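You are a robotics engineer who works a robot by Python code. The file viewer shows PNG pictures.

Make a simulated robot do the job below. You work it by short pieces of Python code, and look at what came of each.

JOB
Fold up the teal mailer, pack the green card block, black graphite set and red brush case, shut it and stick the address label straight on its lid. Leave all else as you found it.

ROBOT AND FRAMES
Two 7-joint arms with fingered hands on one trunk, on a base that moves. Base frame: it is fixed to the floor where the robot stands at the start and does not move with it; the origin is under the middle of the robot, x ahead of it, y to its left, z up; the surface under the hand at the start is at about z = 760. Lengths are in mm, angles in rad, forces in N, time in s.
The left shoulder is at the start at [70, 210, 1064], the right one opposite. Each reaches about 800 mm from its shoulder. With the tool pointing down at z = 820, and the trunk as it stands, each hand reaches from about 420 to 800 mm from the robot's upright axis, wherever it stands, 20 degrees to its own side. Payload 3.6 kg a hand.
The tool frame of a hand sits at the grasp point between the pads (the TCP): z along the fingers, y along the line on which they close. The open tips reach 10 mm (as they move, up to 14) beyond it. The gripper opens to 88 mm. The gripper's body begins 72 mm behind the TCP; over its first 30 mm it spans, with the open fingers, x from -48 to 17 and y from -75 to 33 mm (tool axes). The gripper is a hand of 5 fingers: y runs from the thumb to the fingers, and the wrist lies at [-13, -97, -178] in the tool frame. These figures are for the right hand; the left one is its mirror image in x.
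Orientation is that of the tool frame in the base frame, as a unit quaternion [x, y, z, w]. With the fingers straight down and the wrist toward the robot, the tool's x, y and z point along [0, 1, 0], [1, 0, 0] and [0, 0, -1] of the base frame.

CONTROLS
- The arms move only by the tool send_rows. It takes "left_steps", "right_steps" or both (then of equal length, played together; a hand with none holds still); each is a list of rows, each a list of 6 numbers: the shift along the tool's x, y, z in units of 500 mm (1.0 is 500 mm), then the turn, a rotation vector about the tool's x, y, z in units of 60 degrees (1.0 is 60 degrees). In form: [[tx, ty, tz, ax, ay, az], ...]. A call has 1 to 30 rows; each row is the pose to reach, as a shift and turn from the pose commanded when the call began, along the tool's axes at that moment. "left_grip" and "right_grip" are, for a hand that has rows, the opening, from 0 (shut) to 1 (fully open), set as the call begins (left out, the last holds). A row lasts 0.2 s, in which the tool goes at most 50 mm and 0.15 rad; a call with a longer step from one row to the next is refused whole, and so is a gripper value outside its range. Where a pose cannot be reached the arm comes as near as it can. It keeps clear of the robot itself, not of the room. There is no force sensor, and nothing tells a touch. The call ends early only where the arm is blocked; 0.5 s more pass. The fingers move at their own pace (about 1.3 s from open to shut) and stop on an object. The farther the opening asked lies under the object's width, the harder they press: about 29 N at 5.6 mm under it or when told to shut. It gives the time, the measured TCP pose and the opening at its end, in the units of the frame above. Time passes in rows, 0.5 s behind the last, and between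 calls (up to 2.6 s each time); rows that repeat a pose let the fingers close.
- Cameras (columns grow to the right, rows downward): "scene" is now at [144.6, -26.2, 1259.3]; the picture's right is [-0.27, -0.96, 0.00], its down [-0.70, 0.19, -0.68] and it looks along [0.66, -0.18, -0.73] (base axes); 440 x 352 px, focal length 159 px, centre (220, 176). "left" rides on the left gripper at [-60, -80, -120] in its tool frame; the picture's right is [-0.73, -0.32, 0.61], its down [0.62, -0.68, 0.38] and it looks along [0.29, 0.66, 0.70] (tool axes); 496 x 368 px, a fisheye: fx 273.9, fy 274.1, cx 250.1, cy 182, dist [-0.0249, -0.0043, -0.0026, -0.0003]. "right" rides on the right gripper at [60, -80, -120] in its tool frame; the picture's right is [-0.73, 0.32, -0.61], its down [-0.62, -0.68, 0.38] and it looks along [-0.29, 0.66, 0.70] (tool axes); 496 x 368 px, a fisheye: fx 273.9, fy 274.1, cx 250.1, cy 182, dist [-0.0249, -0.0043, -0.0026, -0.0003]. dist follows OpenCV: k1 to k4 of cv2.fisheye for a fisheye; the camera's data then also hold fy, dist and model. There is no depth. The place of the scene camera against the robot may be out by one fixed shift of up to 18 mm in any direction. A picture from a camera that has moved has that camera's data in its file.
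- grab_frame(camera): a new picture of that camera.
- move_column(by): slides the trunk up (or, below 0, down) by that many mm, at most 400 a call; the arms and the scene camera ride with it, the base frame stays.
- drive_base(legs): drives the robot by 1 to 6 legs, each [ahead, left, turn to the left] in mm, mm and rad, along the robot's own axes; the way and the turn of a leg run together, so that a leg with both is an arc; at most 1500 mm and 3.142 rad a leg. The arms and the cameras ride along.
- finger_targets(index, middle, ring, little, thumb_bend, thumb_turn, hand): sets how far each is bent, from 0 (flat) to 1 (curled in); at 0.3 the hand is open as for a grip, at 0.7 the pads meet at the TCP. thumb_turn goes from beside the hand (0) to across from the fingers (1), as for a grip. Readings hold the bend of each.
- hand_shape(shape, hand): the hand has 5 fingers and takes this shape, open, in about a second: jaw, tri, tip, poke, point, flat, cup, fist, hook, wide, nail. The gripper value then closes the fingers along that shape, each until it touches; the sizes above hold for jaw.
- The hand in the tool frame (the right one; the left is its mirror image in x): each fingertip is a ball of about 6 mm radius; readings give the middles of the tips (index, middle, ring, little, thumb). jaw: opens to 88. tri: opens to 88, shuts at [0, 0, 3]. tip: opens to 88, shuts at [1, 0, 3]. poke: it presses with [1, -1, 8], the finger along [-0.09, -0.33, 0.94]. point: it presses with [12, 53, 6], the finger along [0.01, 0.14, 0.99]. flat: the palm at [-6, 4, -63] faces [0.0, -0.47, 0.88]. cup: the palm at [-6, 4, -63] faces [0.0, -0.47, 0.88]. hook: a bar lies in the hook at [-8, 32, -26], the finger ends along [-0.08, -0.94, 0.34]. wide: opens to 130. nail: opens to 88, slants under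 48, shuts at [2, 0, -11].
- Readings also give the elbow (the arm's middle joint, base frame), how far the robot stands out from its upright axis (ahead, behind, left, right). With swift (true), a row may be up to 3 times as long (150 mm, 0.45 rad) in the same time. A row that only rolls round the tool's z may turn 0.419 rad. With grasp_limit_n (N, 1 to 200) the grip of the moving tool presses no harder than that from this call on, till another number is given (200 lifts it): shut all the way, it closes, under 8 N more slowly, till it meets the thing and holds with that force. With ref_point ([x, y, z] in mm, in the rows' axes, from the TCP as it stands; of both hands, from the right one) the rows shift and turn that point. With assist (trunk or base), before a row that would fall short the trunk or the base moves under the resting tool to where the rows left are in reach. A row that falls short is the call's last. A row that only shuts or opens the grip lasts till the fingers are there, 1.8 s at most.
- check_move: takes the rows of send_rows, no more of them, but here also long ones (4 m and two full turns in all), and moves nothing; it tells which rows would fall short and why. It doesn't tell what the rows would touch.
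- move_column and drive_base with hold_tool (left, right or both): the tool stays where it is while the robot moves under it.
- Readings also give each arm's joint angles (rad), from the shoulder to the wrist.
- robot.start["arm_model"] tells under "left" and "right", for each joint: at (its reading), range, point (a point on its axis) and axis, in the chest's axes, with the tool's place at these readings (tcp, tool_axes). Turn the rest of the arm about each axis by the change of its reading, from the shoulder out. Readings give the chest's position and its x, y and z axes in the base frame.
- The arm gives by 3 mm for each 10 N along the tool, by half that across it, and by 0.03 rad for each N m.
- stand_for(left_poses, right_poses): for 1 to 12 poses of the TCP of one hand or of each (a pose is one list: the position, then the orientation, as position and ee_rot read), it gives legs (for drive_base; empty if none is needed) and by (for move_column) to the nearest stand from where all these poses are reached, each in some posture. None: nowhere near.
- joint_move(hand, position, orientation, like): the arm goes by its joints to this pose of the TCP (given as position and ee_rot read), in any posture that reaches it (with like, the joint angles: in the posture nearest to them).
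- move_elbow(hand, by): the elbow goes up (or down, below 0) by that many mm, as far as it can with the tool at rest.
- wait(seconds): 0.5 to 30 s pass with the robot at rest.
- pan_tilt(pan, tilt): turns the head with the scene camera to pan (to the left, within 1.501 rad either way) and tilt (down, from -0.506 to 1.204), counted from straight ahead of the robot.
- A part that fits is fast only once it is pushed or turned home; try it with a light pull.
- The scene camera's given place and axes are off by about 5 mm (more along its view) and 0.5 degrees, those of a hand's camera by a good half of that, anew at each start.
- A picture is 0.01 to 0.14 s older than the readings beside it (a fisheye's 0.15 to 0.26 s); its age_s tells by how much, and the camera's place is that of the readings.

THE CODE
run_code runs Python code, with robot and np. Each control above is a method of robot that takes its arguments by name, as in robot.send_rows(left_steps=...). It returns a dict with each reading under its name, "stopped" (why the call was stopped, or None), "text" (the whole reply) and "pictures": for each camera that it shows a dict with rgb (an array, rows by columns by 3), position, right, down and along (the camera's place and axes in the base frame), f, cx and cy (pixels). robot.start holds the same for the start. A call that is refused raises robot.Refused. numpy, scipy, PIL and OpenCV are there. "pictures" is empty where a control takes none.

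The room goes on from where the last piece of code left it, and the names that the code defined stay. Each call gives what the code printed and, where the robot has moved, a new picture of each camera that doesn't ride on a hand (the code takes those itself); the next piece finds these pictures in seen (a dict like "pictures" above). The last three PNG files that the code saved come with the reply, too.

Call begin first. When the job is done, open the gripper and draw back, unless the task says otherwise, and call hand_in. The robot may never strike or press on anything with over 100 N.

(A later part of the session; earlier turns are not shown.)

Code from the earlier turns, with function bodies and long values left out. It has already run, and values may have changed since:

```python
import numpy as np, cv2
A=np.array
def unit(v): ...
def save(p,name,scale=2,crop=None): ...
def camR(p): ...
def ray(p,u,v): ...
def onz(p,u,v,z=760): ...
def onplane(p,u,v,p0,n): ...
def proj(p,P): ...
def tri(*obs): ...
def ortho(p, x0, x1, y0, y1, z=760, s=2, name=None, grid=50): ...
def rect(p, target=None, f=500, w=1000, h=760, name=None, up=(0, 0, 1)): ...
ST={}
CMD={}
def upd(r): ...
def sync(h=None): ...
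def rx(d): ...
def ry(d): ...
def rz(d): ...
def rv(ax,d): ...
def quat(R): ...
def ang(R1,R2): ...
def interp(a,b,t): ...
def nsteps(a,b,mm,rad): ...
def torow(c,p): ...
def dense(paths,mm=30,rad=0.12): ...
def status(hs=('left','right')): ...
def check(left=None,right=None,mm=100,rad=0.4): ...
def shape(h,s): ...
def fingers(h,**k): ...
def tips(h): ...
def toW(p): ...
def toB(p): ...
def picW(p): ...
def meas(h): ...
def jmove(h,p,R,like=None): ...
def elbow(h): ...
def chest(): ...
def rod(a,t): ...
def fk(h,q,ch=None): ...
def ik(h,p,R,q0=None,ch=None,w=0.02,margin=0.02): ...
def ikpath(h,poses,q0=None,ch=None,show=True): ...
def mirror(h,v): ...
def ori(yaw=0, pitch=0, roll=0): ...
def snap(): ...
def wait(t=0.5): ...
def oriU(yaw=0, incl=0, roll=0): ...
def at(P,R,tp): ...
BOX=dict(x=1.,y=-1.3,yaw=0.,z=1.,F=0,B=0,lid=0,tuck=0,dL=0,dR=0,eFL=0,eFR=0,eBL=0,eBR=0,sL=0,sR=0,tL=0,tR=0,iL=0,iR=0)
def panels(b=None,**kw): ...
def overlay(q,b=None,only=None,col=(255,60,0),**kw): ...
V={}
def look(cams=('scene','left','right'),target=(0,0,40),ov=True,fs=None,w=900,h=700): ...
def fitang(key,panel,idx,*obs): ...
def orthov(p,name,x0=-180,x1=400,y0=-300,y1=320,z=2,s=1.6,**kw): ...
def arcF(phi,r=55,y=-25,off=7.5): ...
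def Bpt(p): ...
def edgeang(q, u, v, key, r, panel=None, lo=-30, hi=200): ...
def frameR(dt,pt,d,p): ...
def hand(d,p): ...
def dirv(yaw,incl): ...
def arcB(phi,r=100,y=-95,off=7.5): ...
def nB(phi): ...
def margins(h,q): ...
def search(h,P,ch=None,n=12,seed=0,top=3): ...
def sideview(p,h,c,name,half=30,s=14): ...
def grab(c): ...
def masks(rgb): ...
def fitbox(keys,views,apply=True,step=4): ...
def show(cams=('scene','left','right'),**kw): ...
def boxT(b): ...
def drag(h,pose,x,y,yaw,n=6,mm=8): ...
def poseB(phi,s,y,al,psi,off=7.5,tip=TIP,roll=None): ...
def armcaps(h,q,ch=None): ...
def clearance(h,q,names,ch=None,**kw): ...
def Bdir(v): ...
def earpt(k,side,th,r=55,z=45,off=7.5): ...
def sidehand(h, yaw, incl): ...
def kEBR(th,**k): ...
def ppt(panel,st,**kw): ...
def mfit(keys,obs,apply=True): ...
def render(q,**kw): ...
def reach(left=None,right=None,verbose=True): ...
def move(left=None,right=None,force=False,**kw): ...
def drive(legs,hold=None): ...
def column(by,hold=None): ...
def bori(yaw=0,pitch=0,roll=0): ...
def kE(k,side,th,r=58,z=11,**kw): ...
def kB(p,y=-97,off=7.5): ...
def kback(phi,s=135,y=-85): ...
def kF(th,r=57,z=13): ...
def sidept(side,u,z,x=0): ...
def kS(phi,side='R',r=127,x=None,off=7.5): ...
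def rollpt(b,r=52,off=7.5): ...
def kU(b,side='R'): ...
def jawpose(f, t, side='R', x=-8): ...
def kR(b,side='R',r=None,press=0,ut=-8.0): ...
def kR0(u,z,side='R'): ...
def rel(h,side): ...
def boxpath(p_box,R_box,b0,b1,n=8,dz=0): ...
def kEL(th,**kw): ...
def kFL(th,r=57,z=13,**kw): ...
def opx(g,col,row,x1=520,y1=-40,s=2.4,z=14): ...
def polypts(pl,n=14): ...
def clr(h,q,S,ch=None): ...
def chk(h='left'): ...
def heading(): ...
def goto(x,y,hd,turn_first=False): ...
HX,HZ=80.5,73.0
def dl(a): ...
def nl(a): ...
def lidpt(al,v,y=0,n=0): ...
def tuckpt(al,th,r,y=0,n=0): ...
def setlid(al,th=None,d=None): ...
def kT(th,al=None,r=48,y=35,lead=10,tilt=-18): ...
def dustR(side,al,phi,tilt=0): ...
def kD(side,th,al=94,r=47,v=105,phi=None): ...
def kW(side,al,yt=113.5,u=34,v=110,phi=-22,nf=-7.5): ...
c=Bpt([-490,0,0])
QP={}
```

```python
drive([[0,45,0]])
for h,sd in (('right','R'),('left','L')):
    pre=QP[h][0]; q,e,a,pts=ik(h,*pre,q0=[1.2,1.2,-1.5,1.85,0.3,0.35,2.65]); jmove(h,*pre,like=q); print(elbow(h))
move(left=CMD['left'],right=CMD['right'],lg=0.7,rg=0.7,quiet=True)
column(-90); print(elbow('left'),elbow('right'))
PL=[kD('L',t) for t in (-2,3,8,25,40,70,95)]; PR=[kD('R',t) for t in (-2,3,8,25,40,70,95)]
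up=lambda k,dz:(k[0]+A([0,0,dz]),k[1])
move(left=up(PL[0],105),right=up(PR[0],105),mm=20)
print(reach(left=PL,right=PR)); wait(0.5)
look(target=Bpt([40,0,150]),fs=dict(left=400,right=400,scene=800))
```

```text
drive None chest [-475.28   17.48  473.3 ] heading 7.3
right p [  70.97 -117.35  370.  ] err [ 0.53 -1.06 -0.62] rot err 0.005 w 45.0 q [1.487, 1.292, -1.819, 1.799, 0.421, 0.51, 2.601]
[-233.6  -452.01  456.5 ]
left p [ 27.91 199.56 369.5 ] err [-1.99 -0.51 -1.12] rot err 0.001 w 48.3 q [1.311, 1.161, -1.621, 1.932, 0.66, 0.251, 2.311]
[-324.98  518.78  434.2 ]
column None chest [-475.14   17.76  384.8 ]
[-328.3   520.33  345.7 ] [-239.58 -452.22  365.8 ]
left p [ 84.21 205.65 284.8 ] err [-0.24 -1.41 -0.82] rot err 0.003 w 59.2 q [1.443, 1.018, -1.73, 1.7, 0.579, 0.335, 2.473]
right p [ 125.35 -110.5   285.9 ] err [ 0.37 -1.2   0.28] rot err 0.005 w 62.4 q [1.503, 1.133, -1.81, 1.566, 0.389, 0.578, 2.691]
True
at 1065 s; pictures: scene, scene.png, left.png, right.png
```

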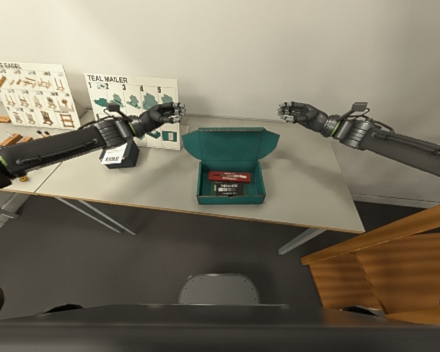

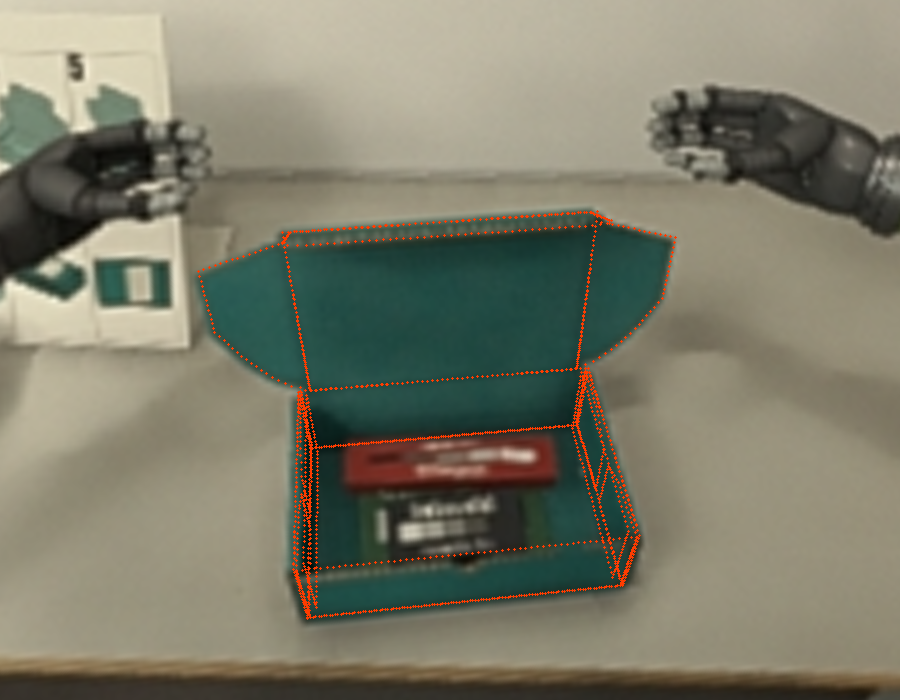

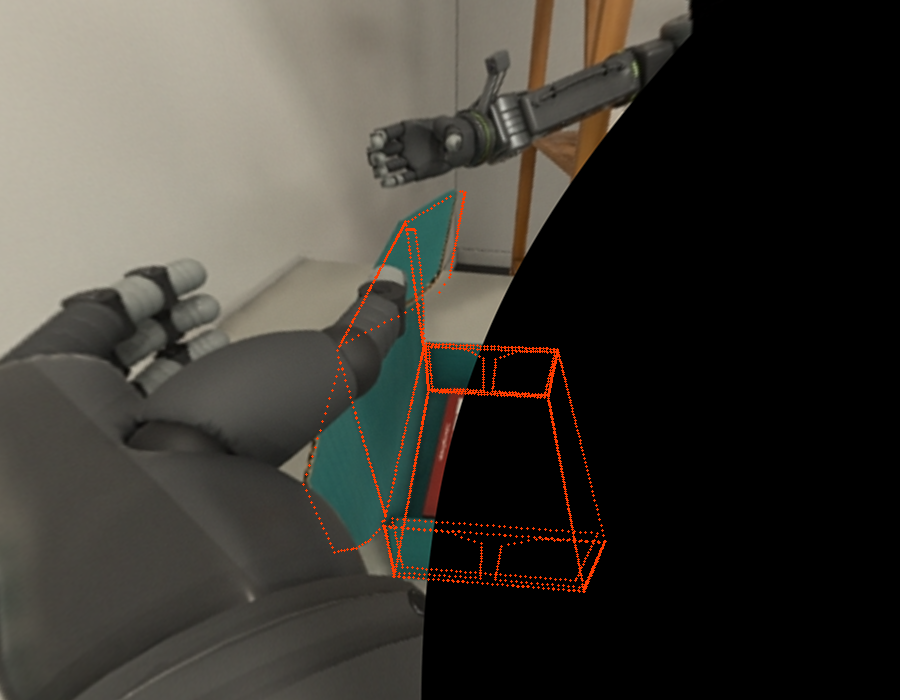

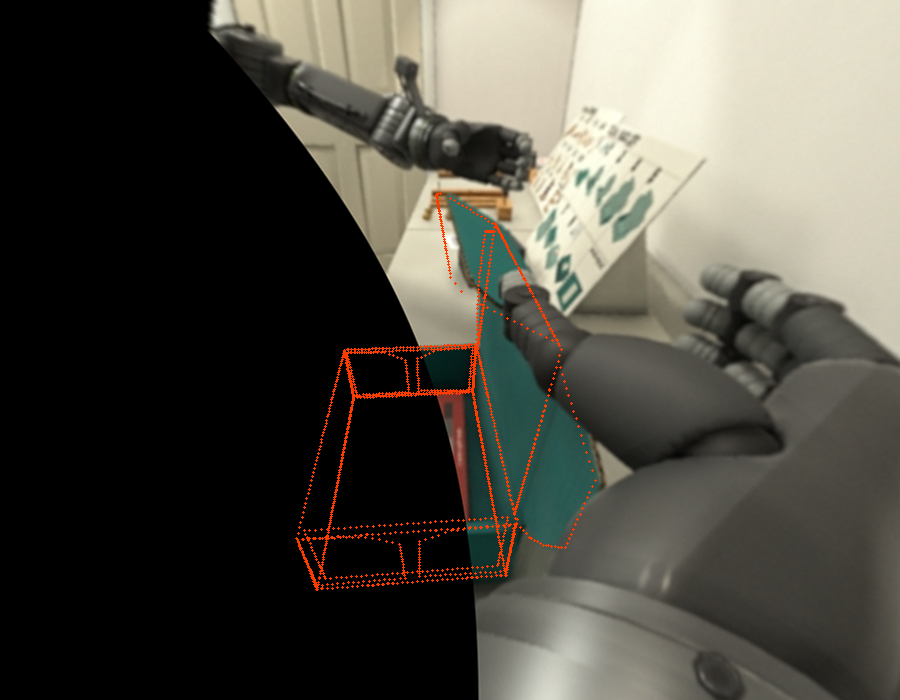

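```python
move(left=PL[0],right=PR[0],mm=18)
move(left=CMD['left'],right=CMD['right'],lg=0,rg=0,grasp_limit_n=30); wait(0.6)
def both(f,ts,**kw): 
    return move(left=[f('L',t) for t in ts],right=[f('R',t) for t in ts],**kw)
both(kD,(1,4,8,14,22,30,40),mm=5,rad=0.06); wait(0.5)
setlid(94,64,40)
look(target=Bpt([40,0,150]),fs=dict(left=400,right=400,scene=800)); print(elbow('left'),elbow('right'))
```

```text
left p [ 82.81 206.44 177.3 ] err [-1.65 -0.61 -3.32] rot err 0.001 w 59.2 q [1.148, 0.92, -1.642, 1.511, 0.614, 0.482, 2.26]
right p [ 125.2  -110.17  180.6 ] err [ 0.21 -0.88 -0.02] rot err 0.003 w 62.4 q [1.215, 1.021, -1.733, 1.377, 0.492, 0.707, 2.445]
left p [ 83.94 206.59 177.2 ] err [-0.52 -0.46 -3.42] rot err 0.005 w 0.0 q [1.147, 0.918, -1.641, 1.511, 0.616, 0.48, 2.257]
right p [ 125.61 -110.13  180.3 ] err [ 0.62 -0.83 -0.32] rot err 0.005 w 0.3 q [1.213, 1.021, -1.731, 1.377, 0.494, 0.705, 2.442]
left p [ 50.93 192.14 182.  ] err [-1.59  1.07 -0.98] rot err 0.011 w 0.0 q [-0.063, -0.019, -0.178, 2.103, -0.182, -0.548, 1.7]
right p [  90.05 -103.66  185.2 ] err [ 0.   -1.77  2.22] rot err 0.008 w 0.3 q [0.567, 1.056, -1.112, 2.119, 2.496, 0.904, 0.126]
[-421.49  227.2    76.7 ] [-249.87 -420.48  241.8 ]
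at 1076 s; pictures: scene, scene.png, left.png, right.png
```

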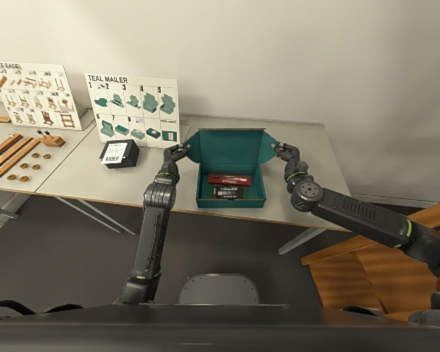

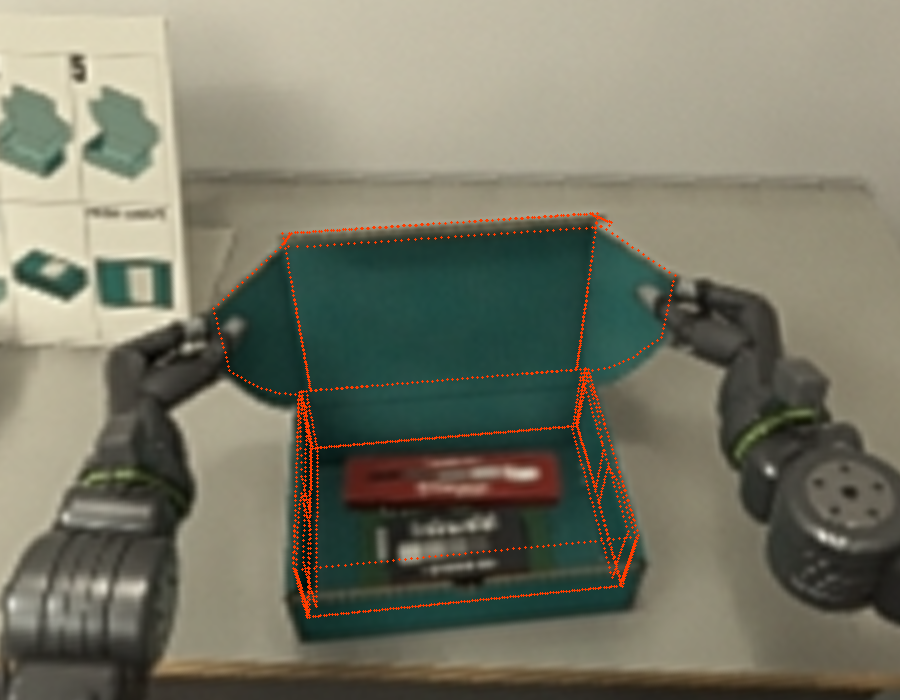

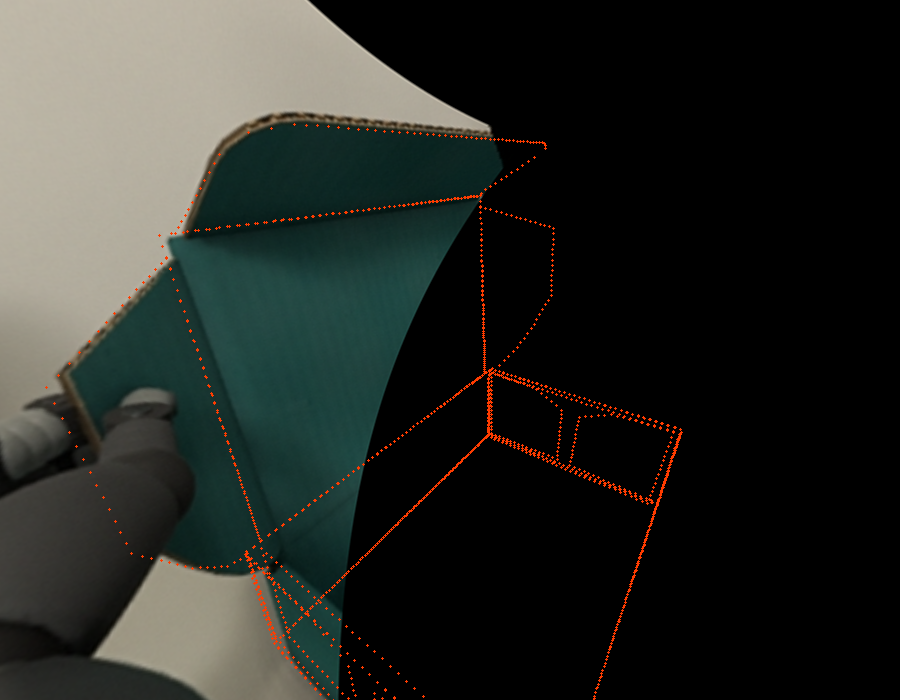

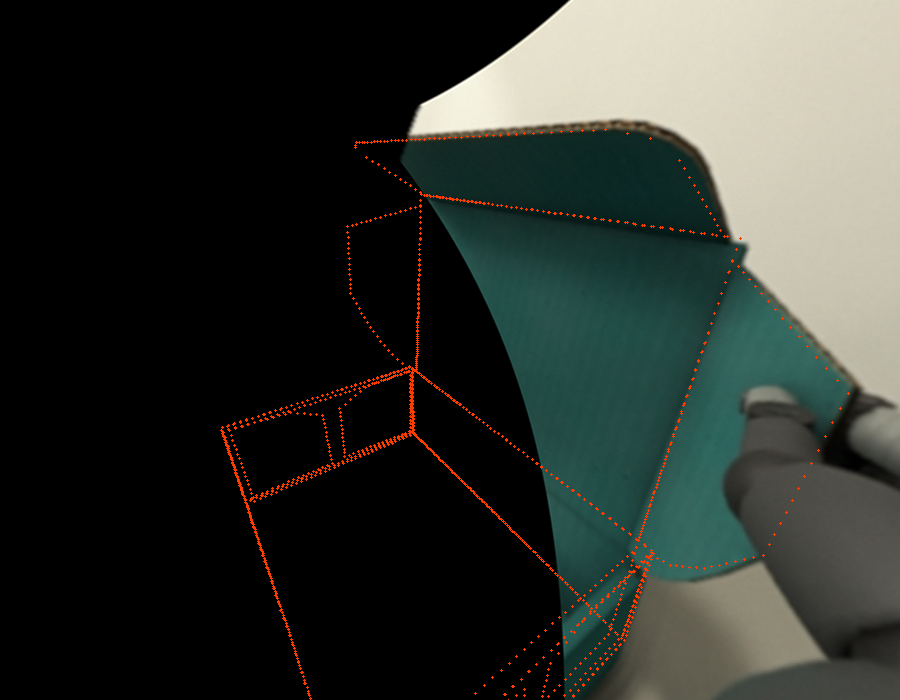

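```python
f=lambda sd,t: kD(sd,t,al=np.interp(t,[40,100],[94,97]))
both(f,(48,56,64,72,80,88,96,101),mm=5,rad=0.06); wait(0.5)
setlid(102,64,100); BOX['x']-=14
look(target=Bpt([40,0,150]),fs=dict(left=400,right=400,scene=800)); print(elbow('left'),elbow('right'))
fitbox(['x','y','yaw','lid'],[V['left'],V['scene'],V['right']]); show()
```

```text
left p [ 44.74 151.91 184.8 ] err [-3.12  7.27 -1.31] rot err 0.033 w 0.0 q [-0.024, -0.094, -0.466, 2.073, -0.941, -0.867, 2.244]
right p [ 72.95 -65.55 185.3 ] err [-0.88 -7.43 -0.81] rot err 0.040 w 0.3 q [0.461, 0.735, -1.002, 2.18, 2.52, 1.358, -0.232]
[-408.58  200.05   78.2 ] [-236.54 -348.01  174.6 ]
{'x': 9.4, 'y': 36.2, 'yaw': 6.6, 'lid': -2.2} 9856
at 1080 s; pictures: scene, scene.png, left.png, right.png
```

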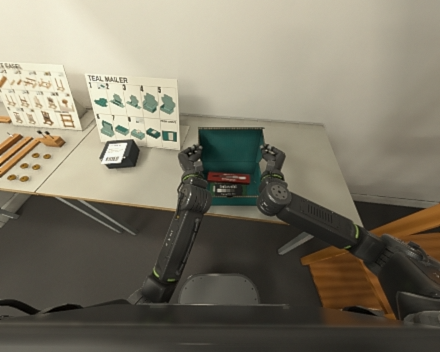

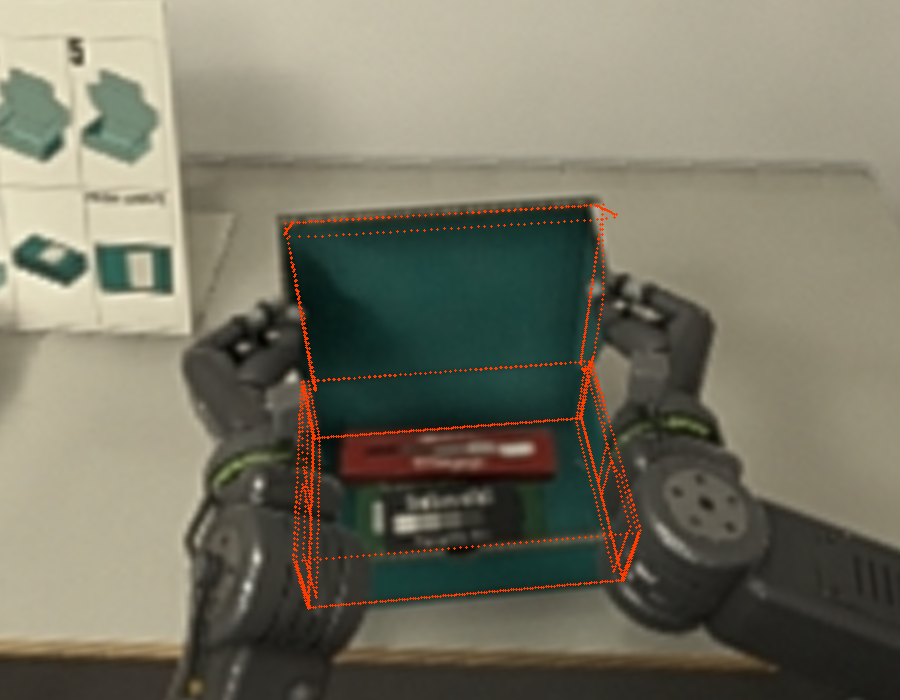

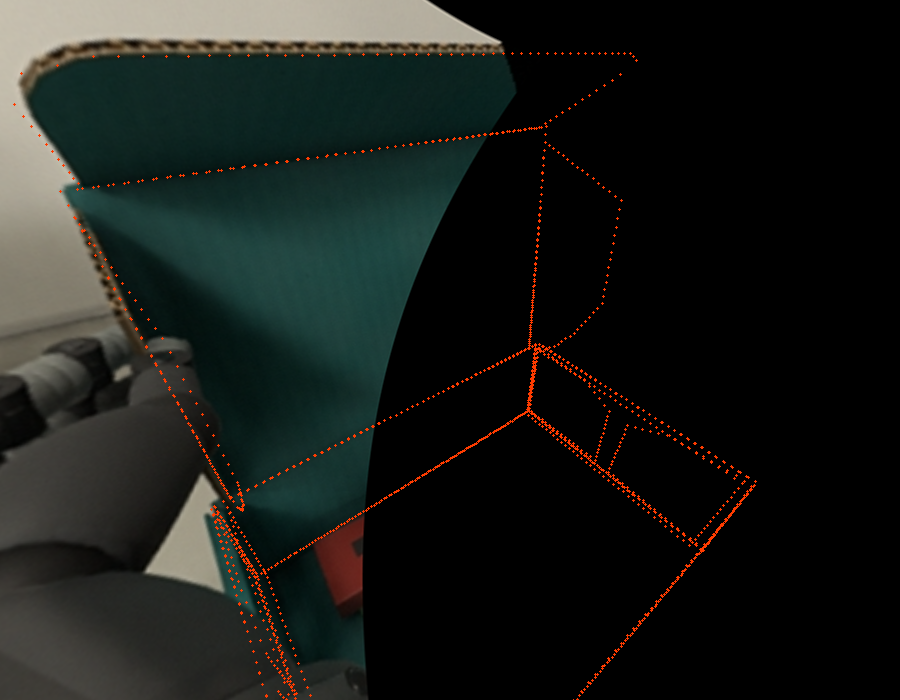

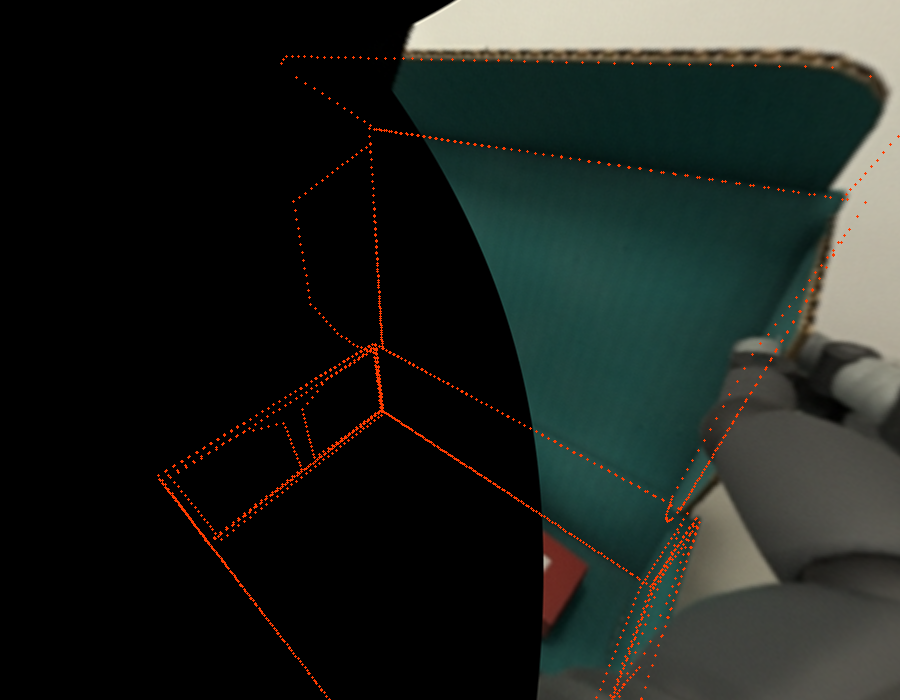

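```python
new=dict(BOX); BOX.update(x=15.9,y=37.5,yaw=7.3)
both(f,(92,84,76,68),mm=5,rad=0.06)
move(left=CMD['left'],right=CMD['right'],lg=0.5,rg=0.5,quiet=True); wait(0.6)
def kOut(sd,t): return kD(sd,t[0],r=t[1],phi=t[2])
both(kOut,[(60,85,52),(45,105,40),(30,110,25)],mm=15)
BOX.update(new); wait(0.5); setlid(94,64,55)
look(target=Bpt([40,0,150]),fs=dict(left=400,right=400,scene=800)); print(elbow('left'),elbow('right'))
fitbox(['x','y','yaw','lid','dL','dR'],[V['left'],V['scene'],V['right']]); show()
```

```text
left p [ 42.96 170.31 183.7 ] err [-1.14 -0.92 -1.13] rot err 0.005 w 0.0 q [0.047, 0.223, -0.513, 2.124, -0.703, -0.853, 2.379]
right p [ 76.23 -86.27 185.8 ] err [-0.67 -1.47  0.97] rot err 0.007 w 0.3 q [0.377, 0.888, -0.906, 2.187, 2.539, 1.066, -0.129]
left p [ 22.17 247.14 183.5 ] err [ 0.99 -0.26 -1.15] rot err 0.008 w 43.5 q [0.079, 0.902, -0.442, 2.053, -0.091, -0.19, 2.538]
right p [  73.01 -163.12  183.4 ] err [-0.9   1.17 -1.25] rot err 0.002 w 44.0 q [0.147, 1.236, -0.6, 1.939, 1.41, 0.218, 1.29]
[-422.12  470.63  184.6 ] [-306.45 -457.3   270.6 ]
{'x': 9.5, 'y': 39.9, 'yaw': 6.4, 'lid': -4.0, 'dL': 61.2, 'dR': 64.8} 8883
at 1088 s; pictures: scene, scene.png, left.png, right.png
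```

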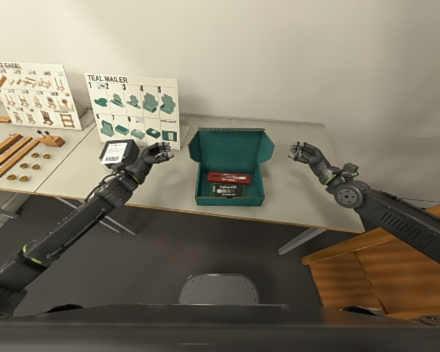

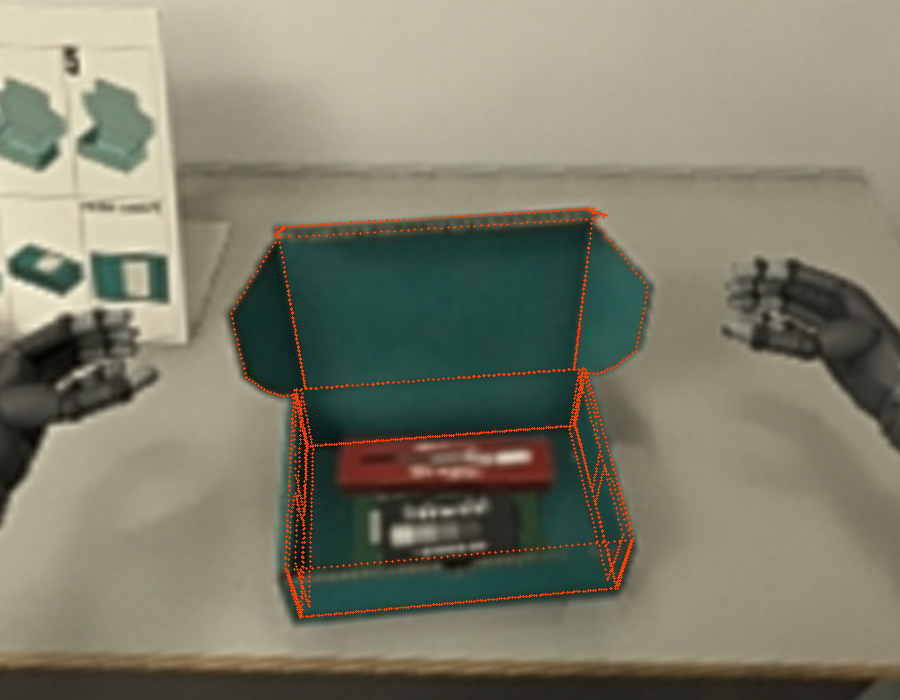

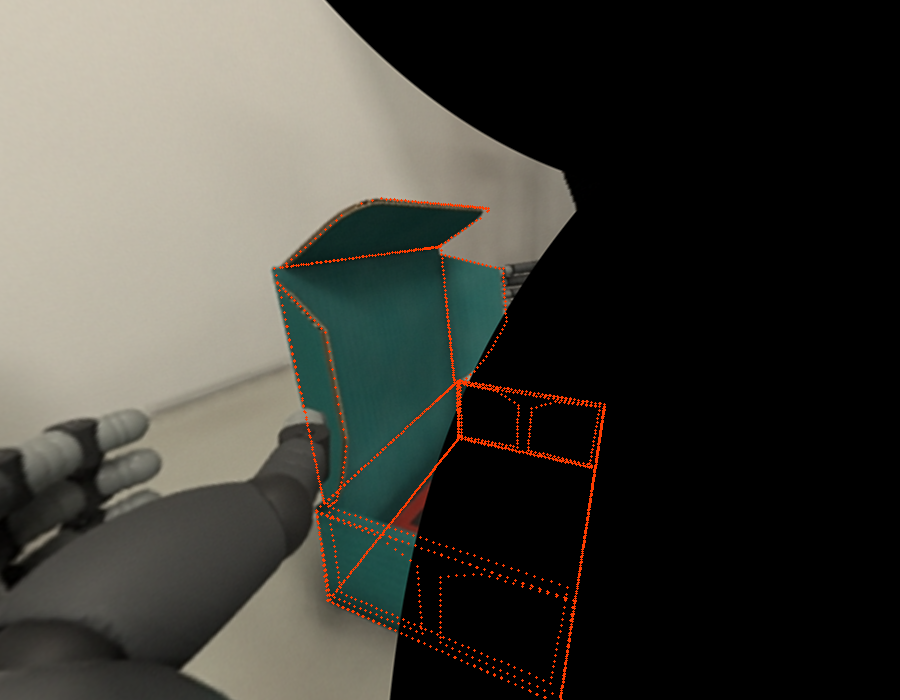

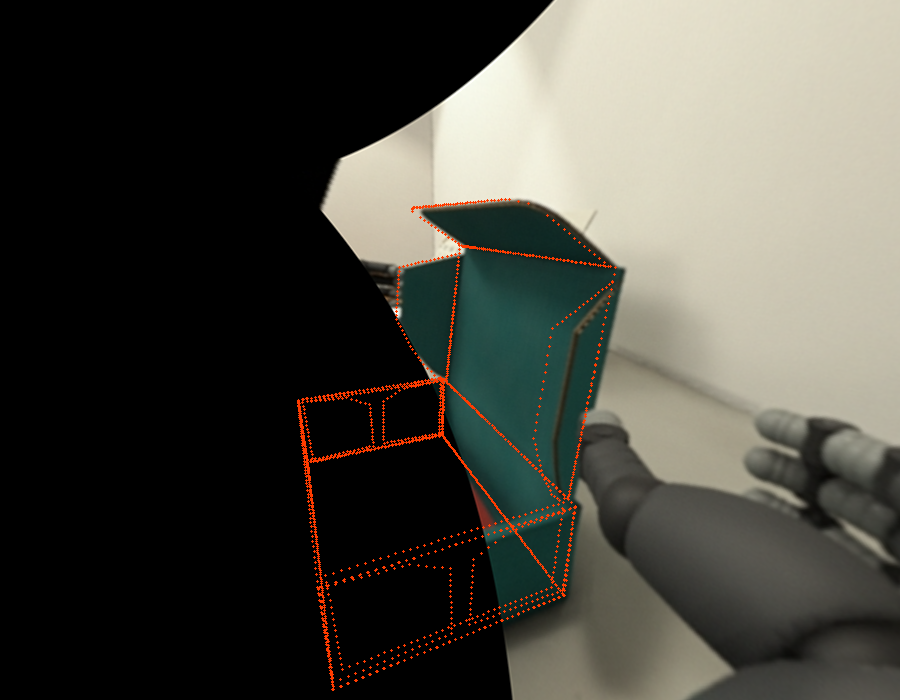

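```python
BOX.update(dR=57,dL=60)
fW=lambda sd,t: kW(sd,t[0],yt=t[1],u=36,nf=t[2])
pre=[(96,185,-13)]; app=[(96,y,-13) for y in (150,135,125,118,112)]; rot=[(a,112,-11) for a in (85,70,55,42,30)]
print(reach(left=[fW('L',t) for t in pre+app+rot],right=[fW('R',t) for t in pre+app+rot]))
for h,sd in(('left','L'),('right','R')): out=ikpath(h,[interp(CMD[h],fW(sd,pre[0]),s) for s in (0.33,0.66)]+[fW(sd,t) for t in pre+app[-1:]+rot[1::3]])
```

```text
True
[ 38. 240. 185.] e 0.0 a 0.00 q [ 0.57  1.07 -0.96  1.82  0.37  0.17  2.32] elb [-364.  504.  250.] wr [-107.  383.  182.]
[ 54. 233. 186.] e 0.0 a 0.00 q [ 1.16  1.   -1.64  1.53  0.41  0.59  2.48] elb [-295.  498.  305.] wr [-46. 409. 180.]
[ 71. 225. 187.] e 0.0 a 0.00 q [ 1.35  0.76 -1.92  1.12  0.38  1.03  2.64] elb [-229.  455.  320.] wr [ 24. 423. 176.]
[ 79. 153. 187.] e 0.0 a 0.00 q [ 1.38  0.66 -1.96  1.22  0.5   0.87  2.55] elb [-208.  433.  322.] wr [ 32. 350. 176.]
[ 30. 148. 175.] e 0.0 a 0.00 q [ 1.18  0.79 -1.72  1.4   0.4   0.84  2.06] elb [-245.  458.  289.] wr [-10. 346. 156.]
[-23. 142. 121.] e 0.0 a 0.00 q [ 0.88  0.79 -1.47  1.39  0.21  1.01  1.37] elb [-277.  454.  234.] wr [-46. 342.  95.]
[  86. -152.  185.] e 0.0 a 0.00 q [ 0.86  1.25 -1.34  1.69  0.6   0.46  2.25] elb [-252. -450.  308.] wr [ -19. -326.  182.]
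[  98. -140.  186.] e 0.0 a 0.00 q [ 1.24  1.1  -1.77  1.4   0.42  0.8   2.53] elb [-198. -421.  324.] wr [  42. -335.  180.]
[ 110. -127.  187.] e 0.0 a 0.00 q [ 1.31  0.85 -1.87  0.99  0.32  1.21  2.7 ] elb [-146. -366.  316.] wr [ 108. -330.  176.]
[102. -55. 187.] e 0.0 a 0.00 q [ 1.36  0.8  -1.94  1.17  0.41  1.01  2.62] elb [-134. -353.  323.] wr [ 100. -257.  176.]
[ 53. -61. 175.] e 0.0 a 0.00 q [ 1.16  0.93 -1.69  1.35  0.33  0.99  2.13] elb [-168. -384.  297.] wr [  58. -262.  156.]
[  1. -67. 121.] e 0.0 a 0.00 q [ 0.81  0.91 -1.37  1.34  0.16  1.17  1.43] elb [-200. -386.  242.] wr [  23. -266.   95.]
at 1088 s; pictures: scene
```

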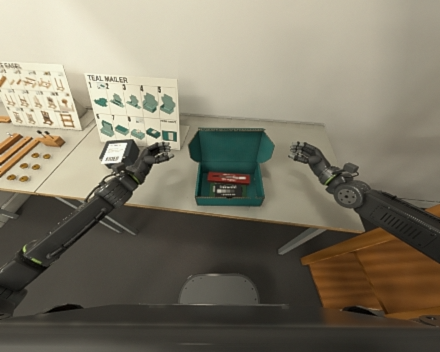

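```python
both(fW,pre,lg=0.46,rg=0.46,mm=20,rad=0.1,quiet=True); print(elbow('left'),elbow('right'))
both(fW,app,mm=7); wait(0.5)
setlid(96,64,98)
def ltips(h,al):
    t=(tips(h)-Bpt([HX,0,HZ]))@rz(BOX['yaw']); return np.stack([t@dl(al),t[:,1],t@nl(al)],1)[[0,1,4]]
print(ltips('left',96),ltips('right',96))
look(target=Bpt([40,0,130]),fs=dict(left=400,right=400,scene=900))
```

```text
[-253.99  455.91  261.5 ] [-159.67 -375.24  293.2 ]
left p [ 78.23 153.38 184.6 ] err [-0.61  0.63 -1.9 ] rot err 0.003 w 41.5 q [1.056, 0.7, -1.388, 1.236, -0.091, 0.81, 2.885]
right p [102.16 -55.34 186.8 ] err [ 0.04 -0.55  0.3 ] rot err 0.005 w 41.3 q [1.127, 0.841, -1.52, 1.196, 0.056, 0.955, 2.806]
[[113.07  92.93 -11.89]
 [ 98.77  92.21 -12.16]
 [107.8  112.77  37.03]] [[ 115.51  -93.21  -12.93]
 [ 101.51  -92.13  -12.35]
 [ 110.34 -112.71   36.69]]
at 1094 s; pictures: scene, scene.png, left.png, right.png
```

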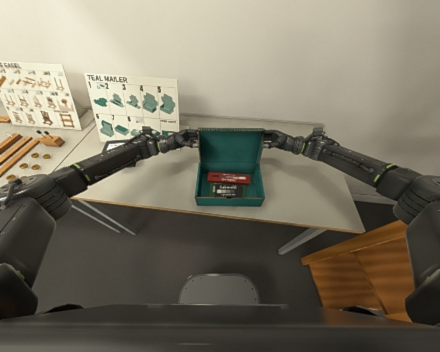

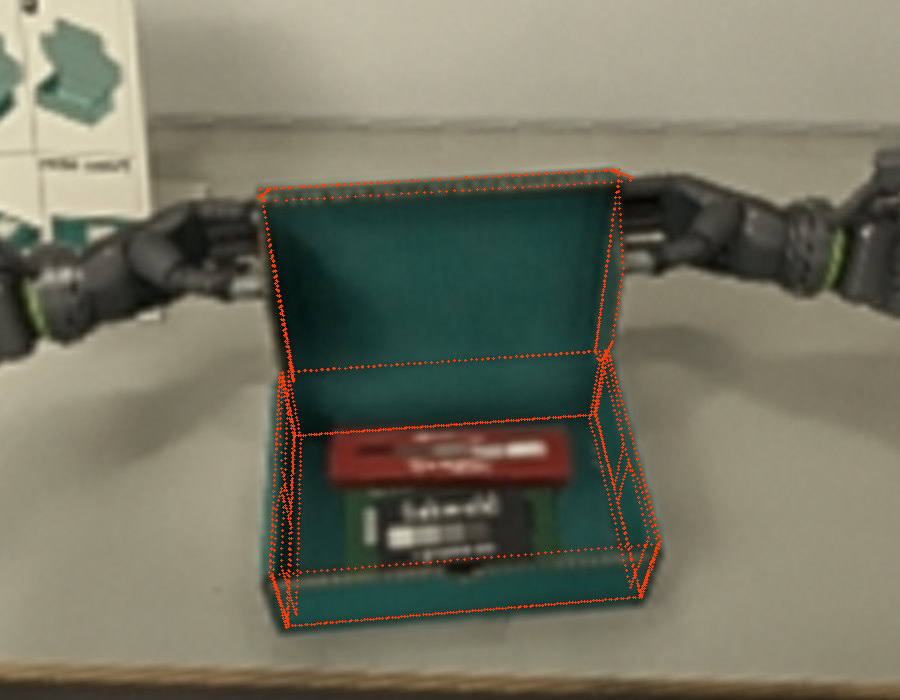

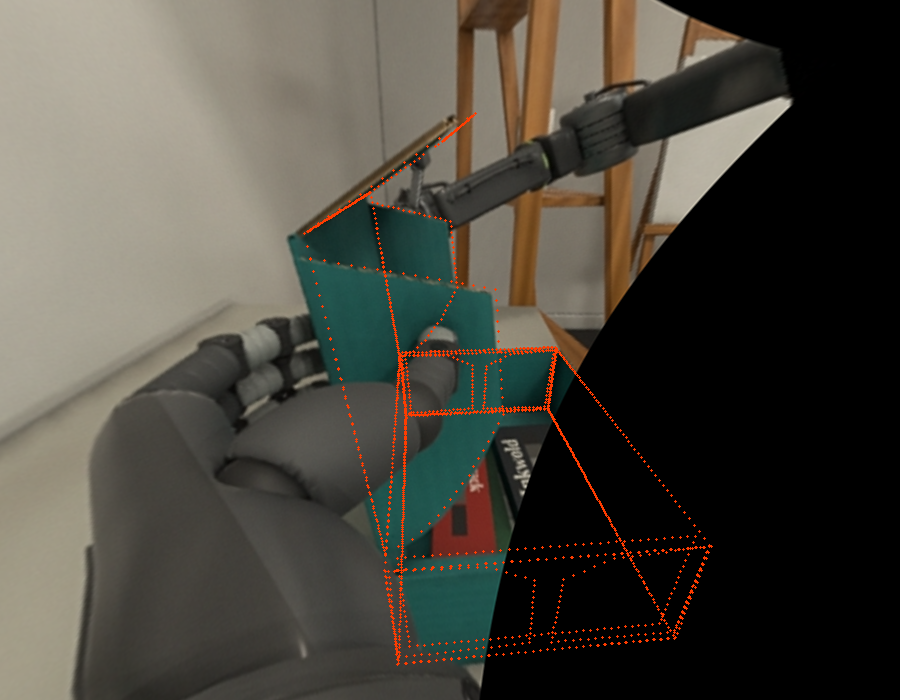

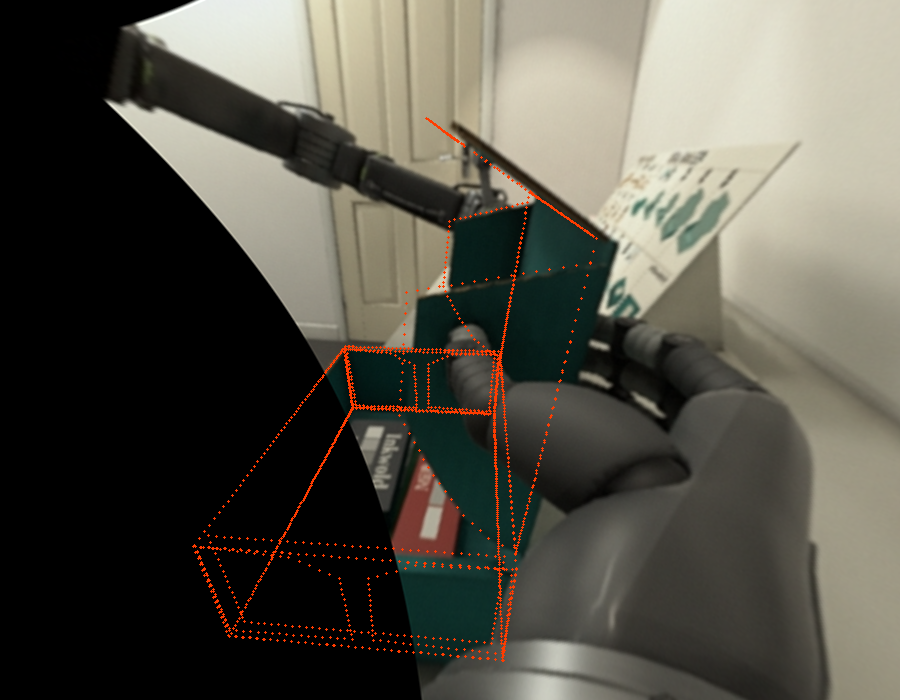

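```python
both(fW,[(a,112,-11) for a in np.arange(91,49,-5)],mm=8,rad=0.07); wait(0.5)
setlid(53,64,98); print(ltips('left',51),ltips('right',51))
look(target=Bpt([30,0,90]),fs=dict(left=400,right=400,scene=1000))
```

```text
left p [  0.68 144.59 153.  ] err [ 0.59  0.26 -1.21] rot err 0.003 w 41.0 q [0.705, 0.768, -1.082, 1.454, -0.141, 0.867, 2.025]
right p [ 23.81 -63.32 153.6 ] err [ 0.36  0.7  -0.61] rot err 0.003 w 40.6 q [0.796, 0.937, -1.241, 1.405, 0.07, 1.019, 1.906]
[[113.42  92.92 -11.04]
 [ 99.62  91.96 -11.79]
 [109.18 112.17  38.36]] [[ 115.44  -91.28  -11.93]
 [ 100.04  -90.44  -12.  ]
 [ 109.13 -111.22   37.51]]
at 1098 s; pictures: scene, scene.png, left.png, right.png
```

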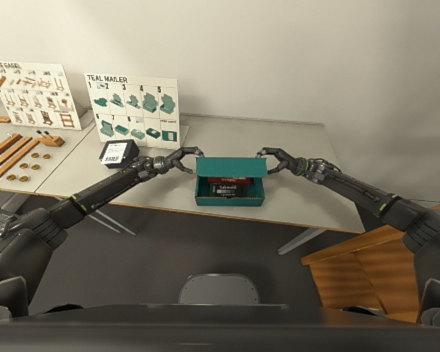

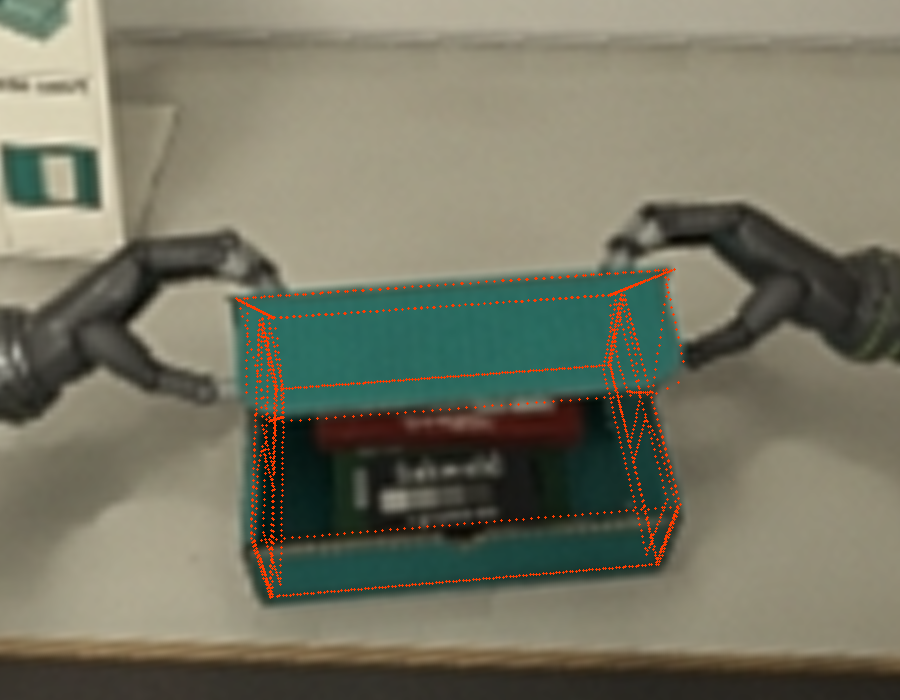

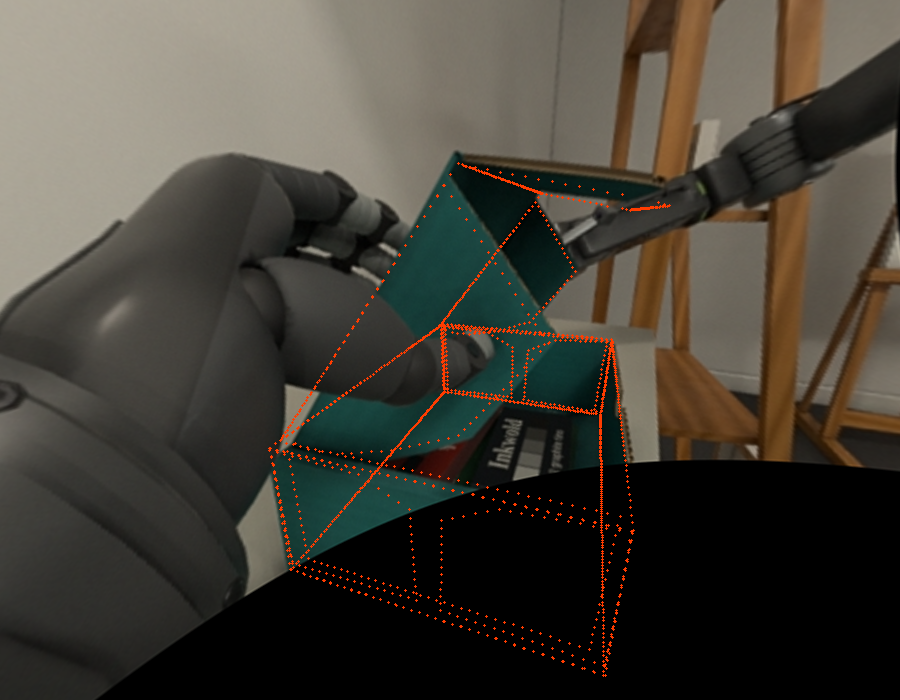

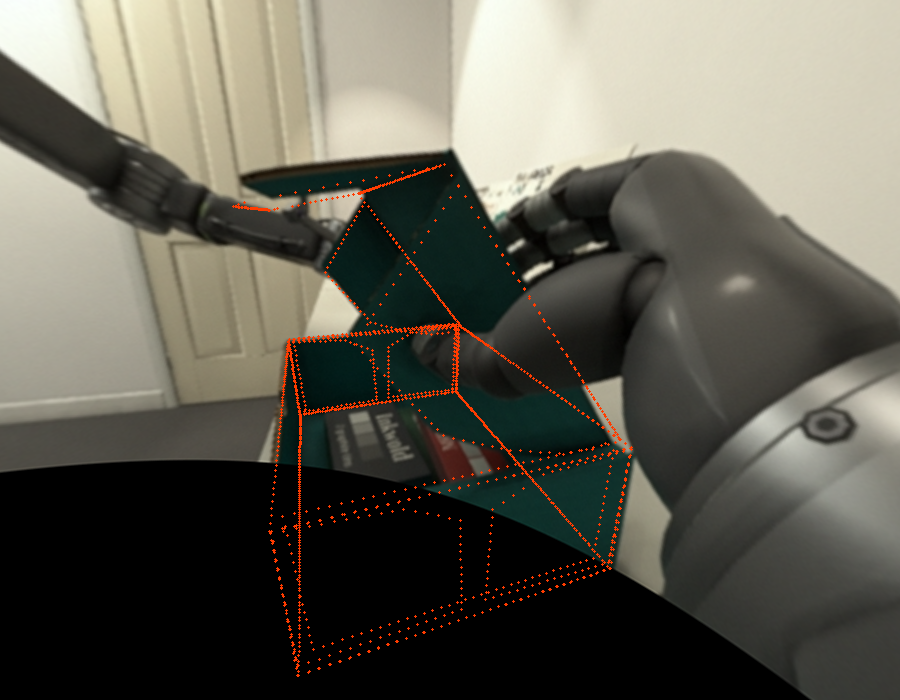

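```python
both(fW,[(a,112,-11) for a in np.arange(47,26,-4)],mm=7,rad=0.07); wait(0.5)
setlid(29,62,98); print(ltips('left',27),ltips('right',27))
look(target=Bpt([10,0,90]),fs=dict(left=400,right=400,scene=1000),ov=False)
```

```text
left p [-24.66 141.42 115.7 ] err [ 0.14 -0.11  0.06] rot err 0.005 w 40.1 q [0.572, 0.707, -0.977, 1.388, -0.213, 1.038, 1.58]
right p [ -1.98 -68.34 116.6 ] err [-0.55 -1.53  0.96] rot err 0.008 w 40.1 q [0.66, 0.89, -1.148, 1.346, 0.012, 1.171, 1.463]
[[114.58  92.23 -10.79]
 [100.99  91.44 -12.09]
 [110.38 111.62  38.11]] [[ 115.16  -93.07  -10.94]
 [ 101.85  -92.46  -12.34]
 [ 110.95 -114.32   37.46]]
at 1102 s; pictures: scene, scene.png, left.png, right.png
```

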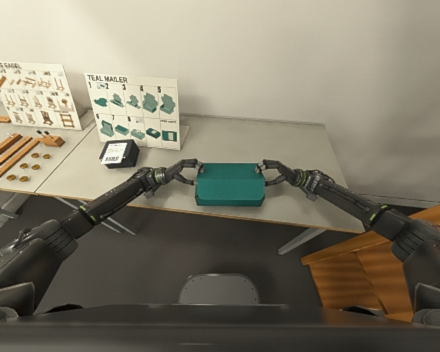

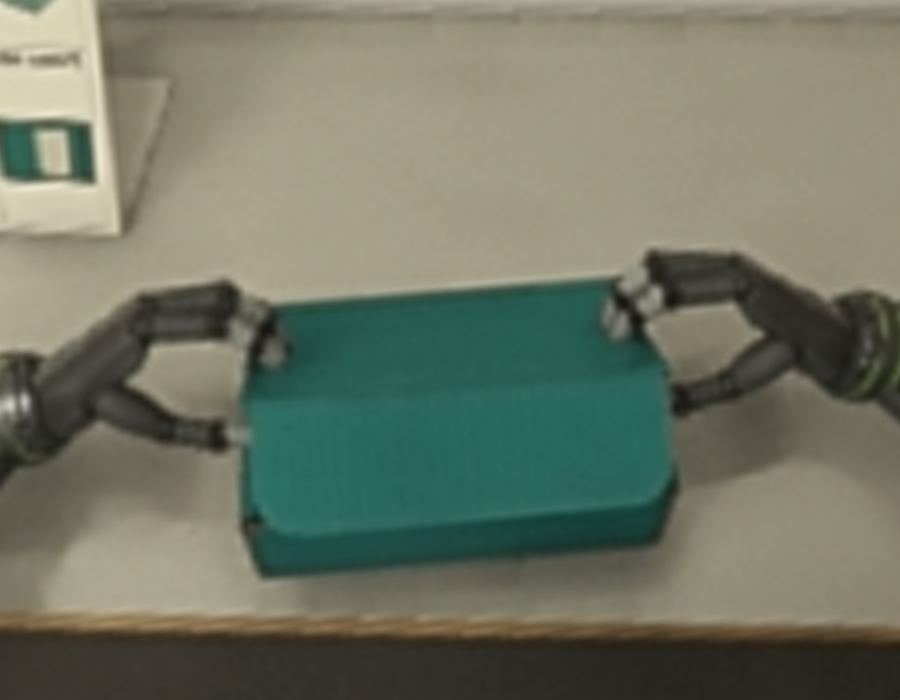

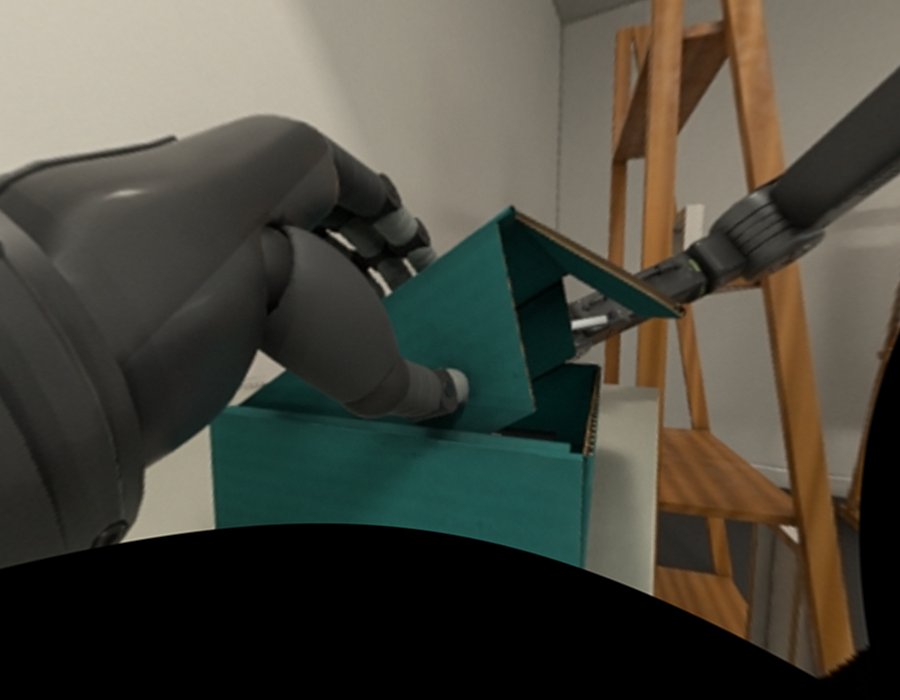

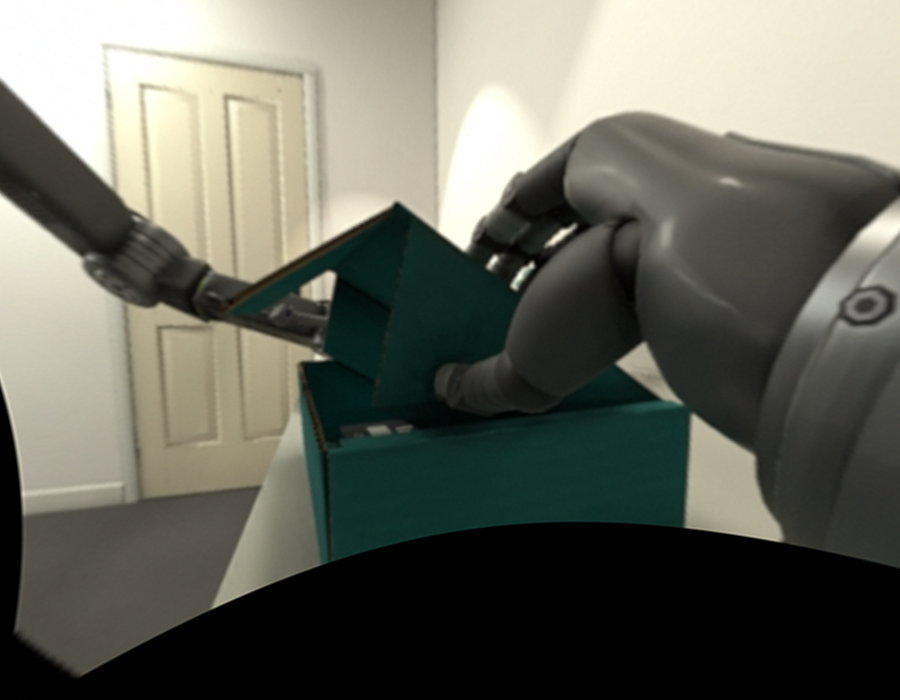

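```python
both(fW,[(27,120,-11)],mm=4,quiet=True)
move(right=[kW('R',29,yt=150,u=32,nf=-15),kW('R',40,yt=190,u=25,nf=-22)],mm=15,quiet=True)
move(right=(CMD['right'][0]+A([-20,0,70]),CMD['right'][1]),quiet=True); wait(0.5)
look(cams=('scene','left'),target=Bpt([-30,0,100]),fs=dict(left=480,right=400,scene=1000),ov=False)
fitbox(['x','y','yaw','lid','tuck'],[V['left'],V['scene']],apply=False); show(('scene','left'))
def kK(al,th,r=39,s=40,y=-10,gap=0):
    f=lidpt(al,152-s,y,-7.5-gap); t=tuckpt(al,th,r,y,-7.5-gap); d=(f-t)@rz(BOX['yaw']); L=np.linalg.norm(d)
    R=bori(0,np.degrees(np.arctan2(d[2],d[0]))); return ((f+t)/2-2.5*R[:,2],R),(L-12)/88
k,g=kK(29,62,gap=3); pre=(k[0]+A([-10,-60,110]),k[1])
q,e,a,pts=ik('right',*pre,q0=[1.4,0.7,-1.8,2.0,0.6,-1.1,1.6]); print(q,e,g)
q0=A(ST['right_joint angles']); print(q0,[fk('right',q0+(q-q0)*t)[0].round().tolist() for t in np.linspace(0,1,7)])
out=ikpath('right',[k]+[kK(*t)[0] for t in ((29,101),(18,101))]+[(lidpt(0,112,-10,-7.5)+Bdir([-35,0,-8]),bori(0,15))],q0=q)
```

```text
{'x': 3.7, 'y': 43.9, 'yaw': 6.8, 'lid': 61.9, 'tuck': 63.3} 4981
[ 2.31  0.67 -2.16  2.42  1.18 -1.19  1.82] 0.002561755661640555 0.7560648318478552
[ 0.77  1.17 -1.12  1.52  0.09  1.16  1.84] [[2.0, -142.0, 217.0], [44.0, -58.0, 275.0], [55.0, 17.0, 316.0], [39.0, 72.0, 326.0], [7.0, 91.0, 304.0], [-25.0, 55.0, 268.0], [-51.0, -36.0, 251.0]]
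[-41.  24. 141.] e 0.0 a 0.00 q [ 2.01  0.34 -2.25  2.25  0.87 -1.18  2.14] elb [ -99. -229.  493.] wr [-141.    0.  316.]
[-33.  25. 128.] e 0.0 a 0.00 q [ 2.07  0.02 -2.52  2.31  0.55 -1.38  2.68] elb [-106. -135.  510.] wr [-184.   -5.  260.]
[-40.  24. 104.] e 18.3 a 0.17 q [ 2.06 -0.11 -2.55  2.26  0.6  -1.39  2.76] elb [-112.  -98.  504.] wr [-189.   11.  243.]
[-55.  23.  76.] e 0.0 a 0.00 q [ 1.91  0.02 -2.54  2.27  0.51 -1.38  2.67] elb [ -89. -134.  464.] wr [-193.   -6.  222.]
at 1107 s; pictures: scene, scene.png, left.png
```

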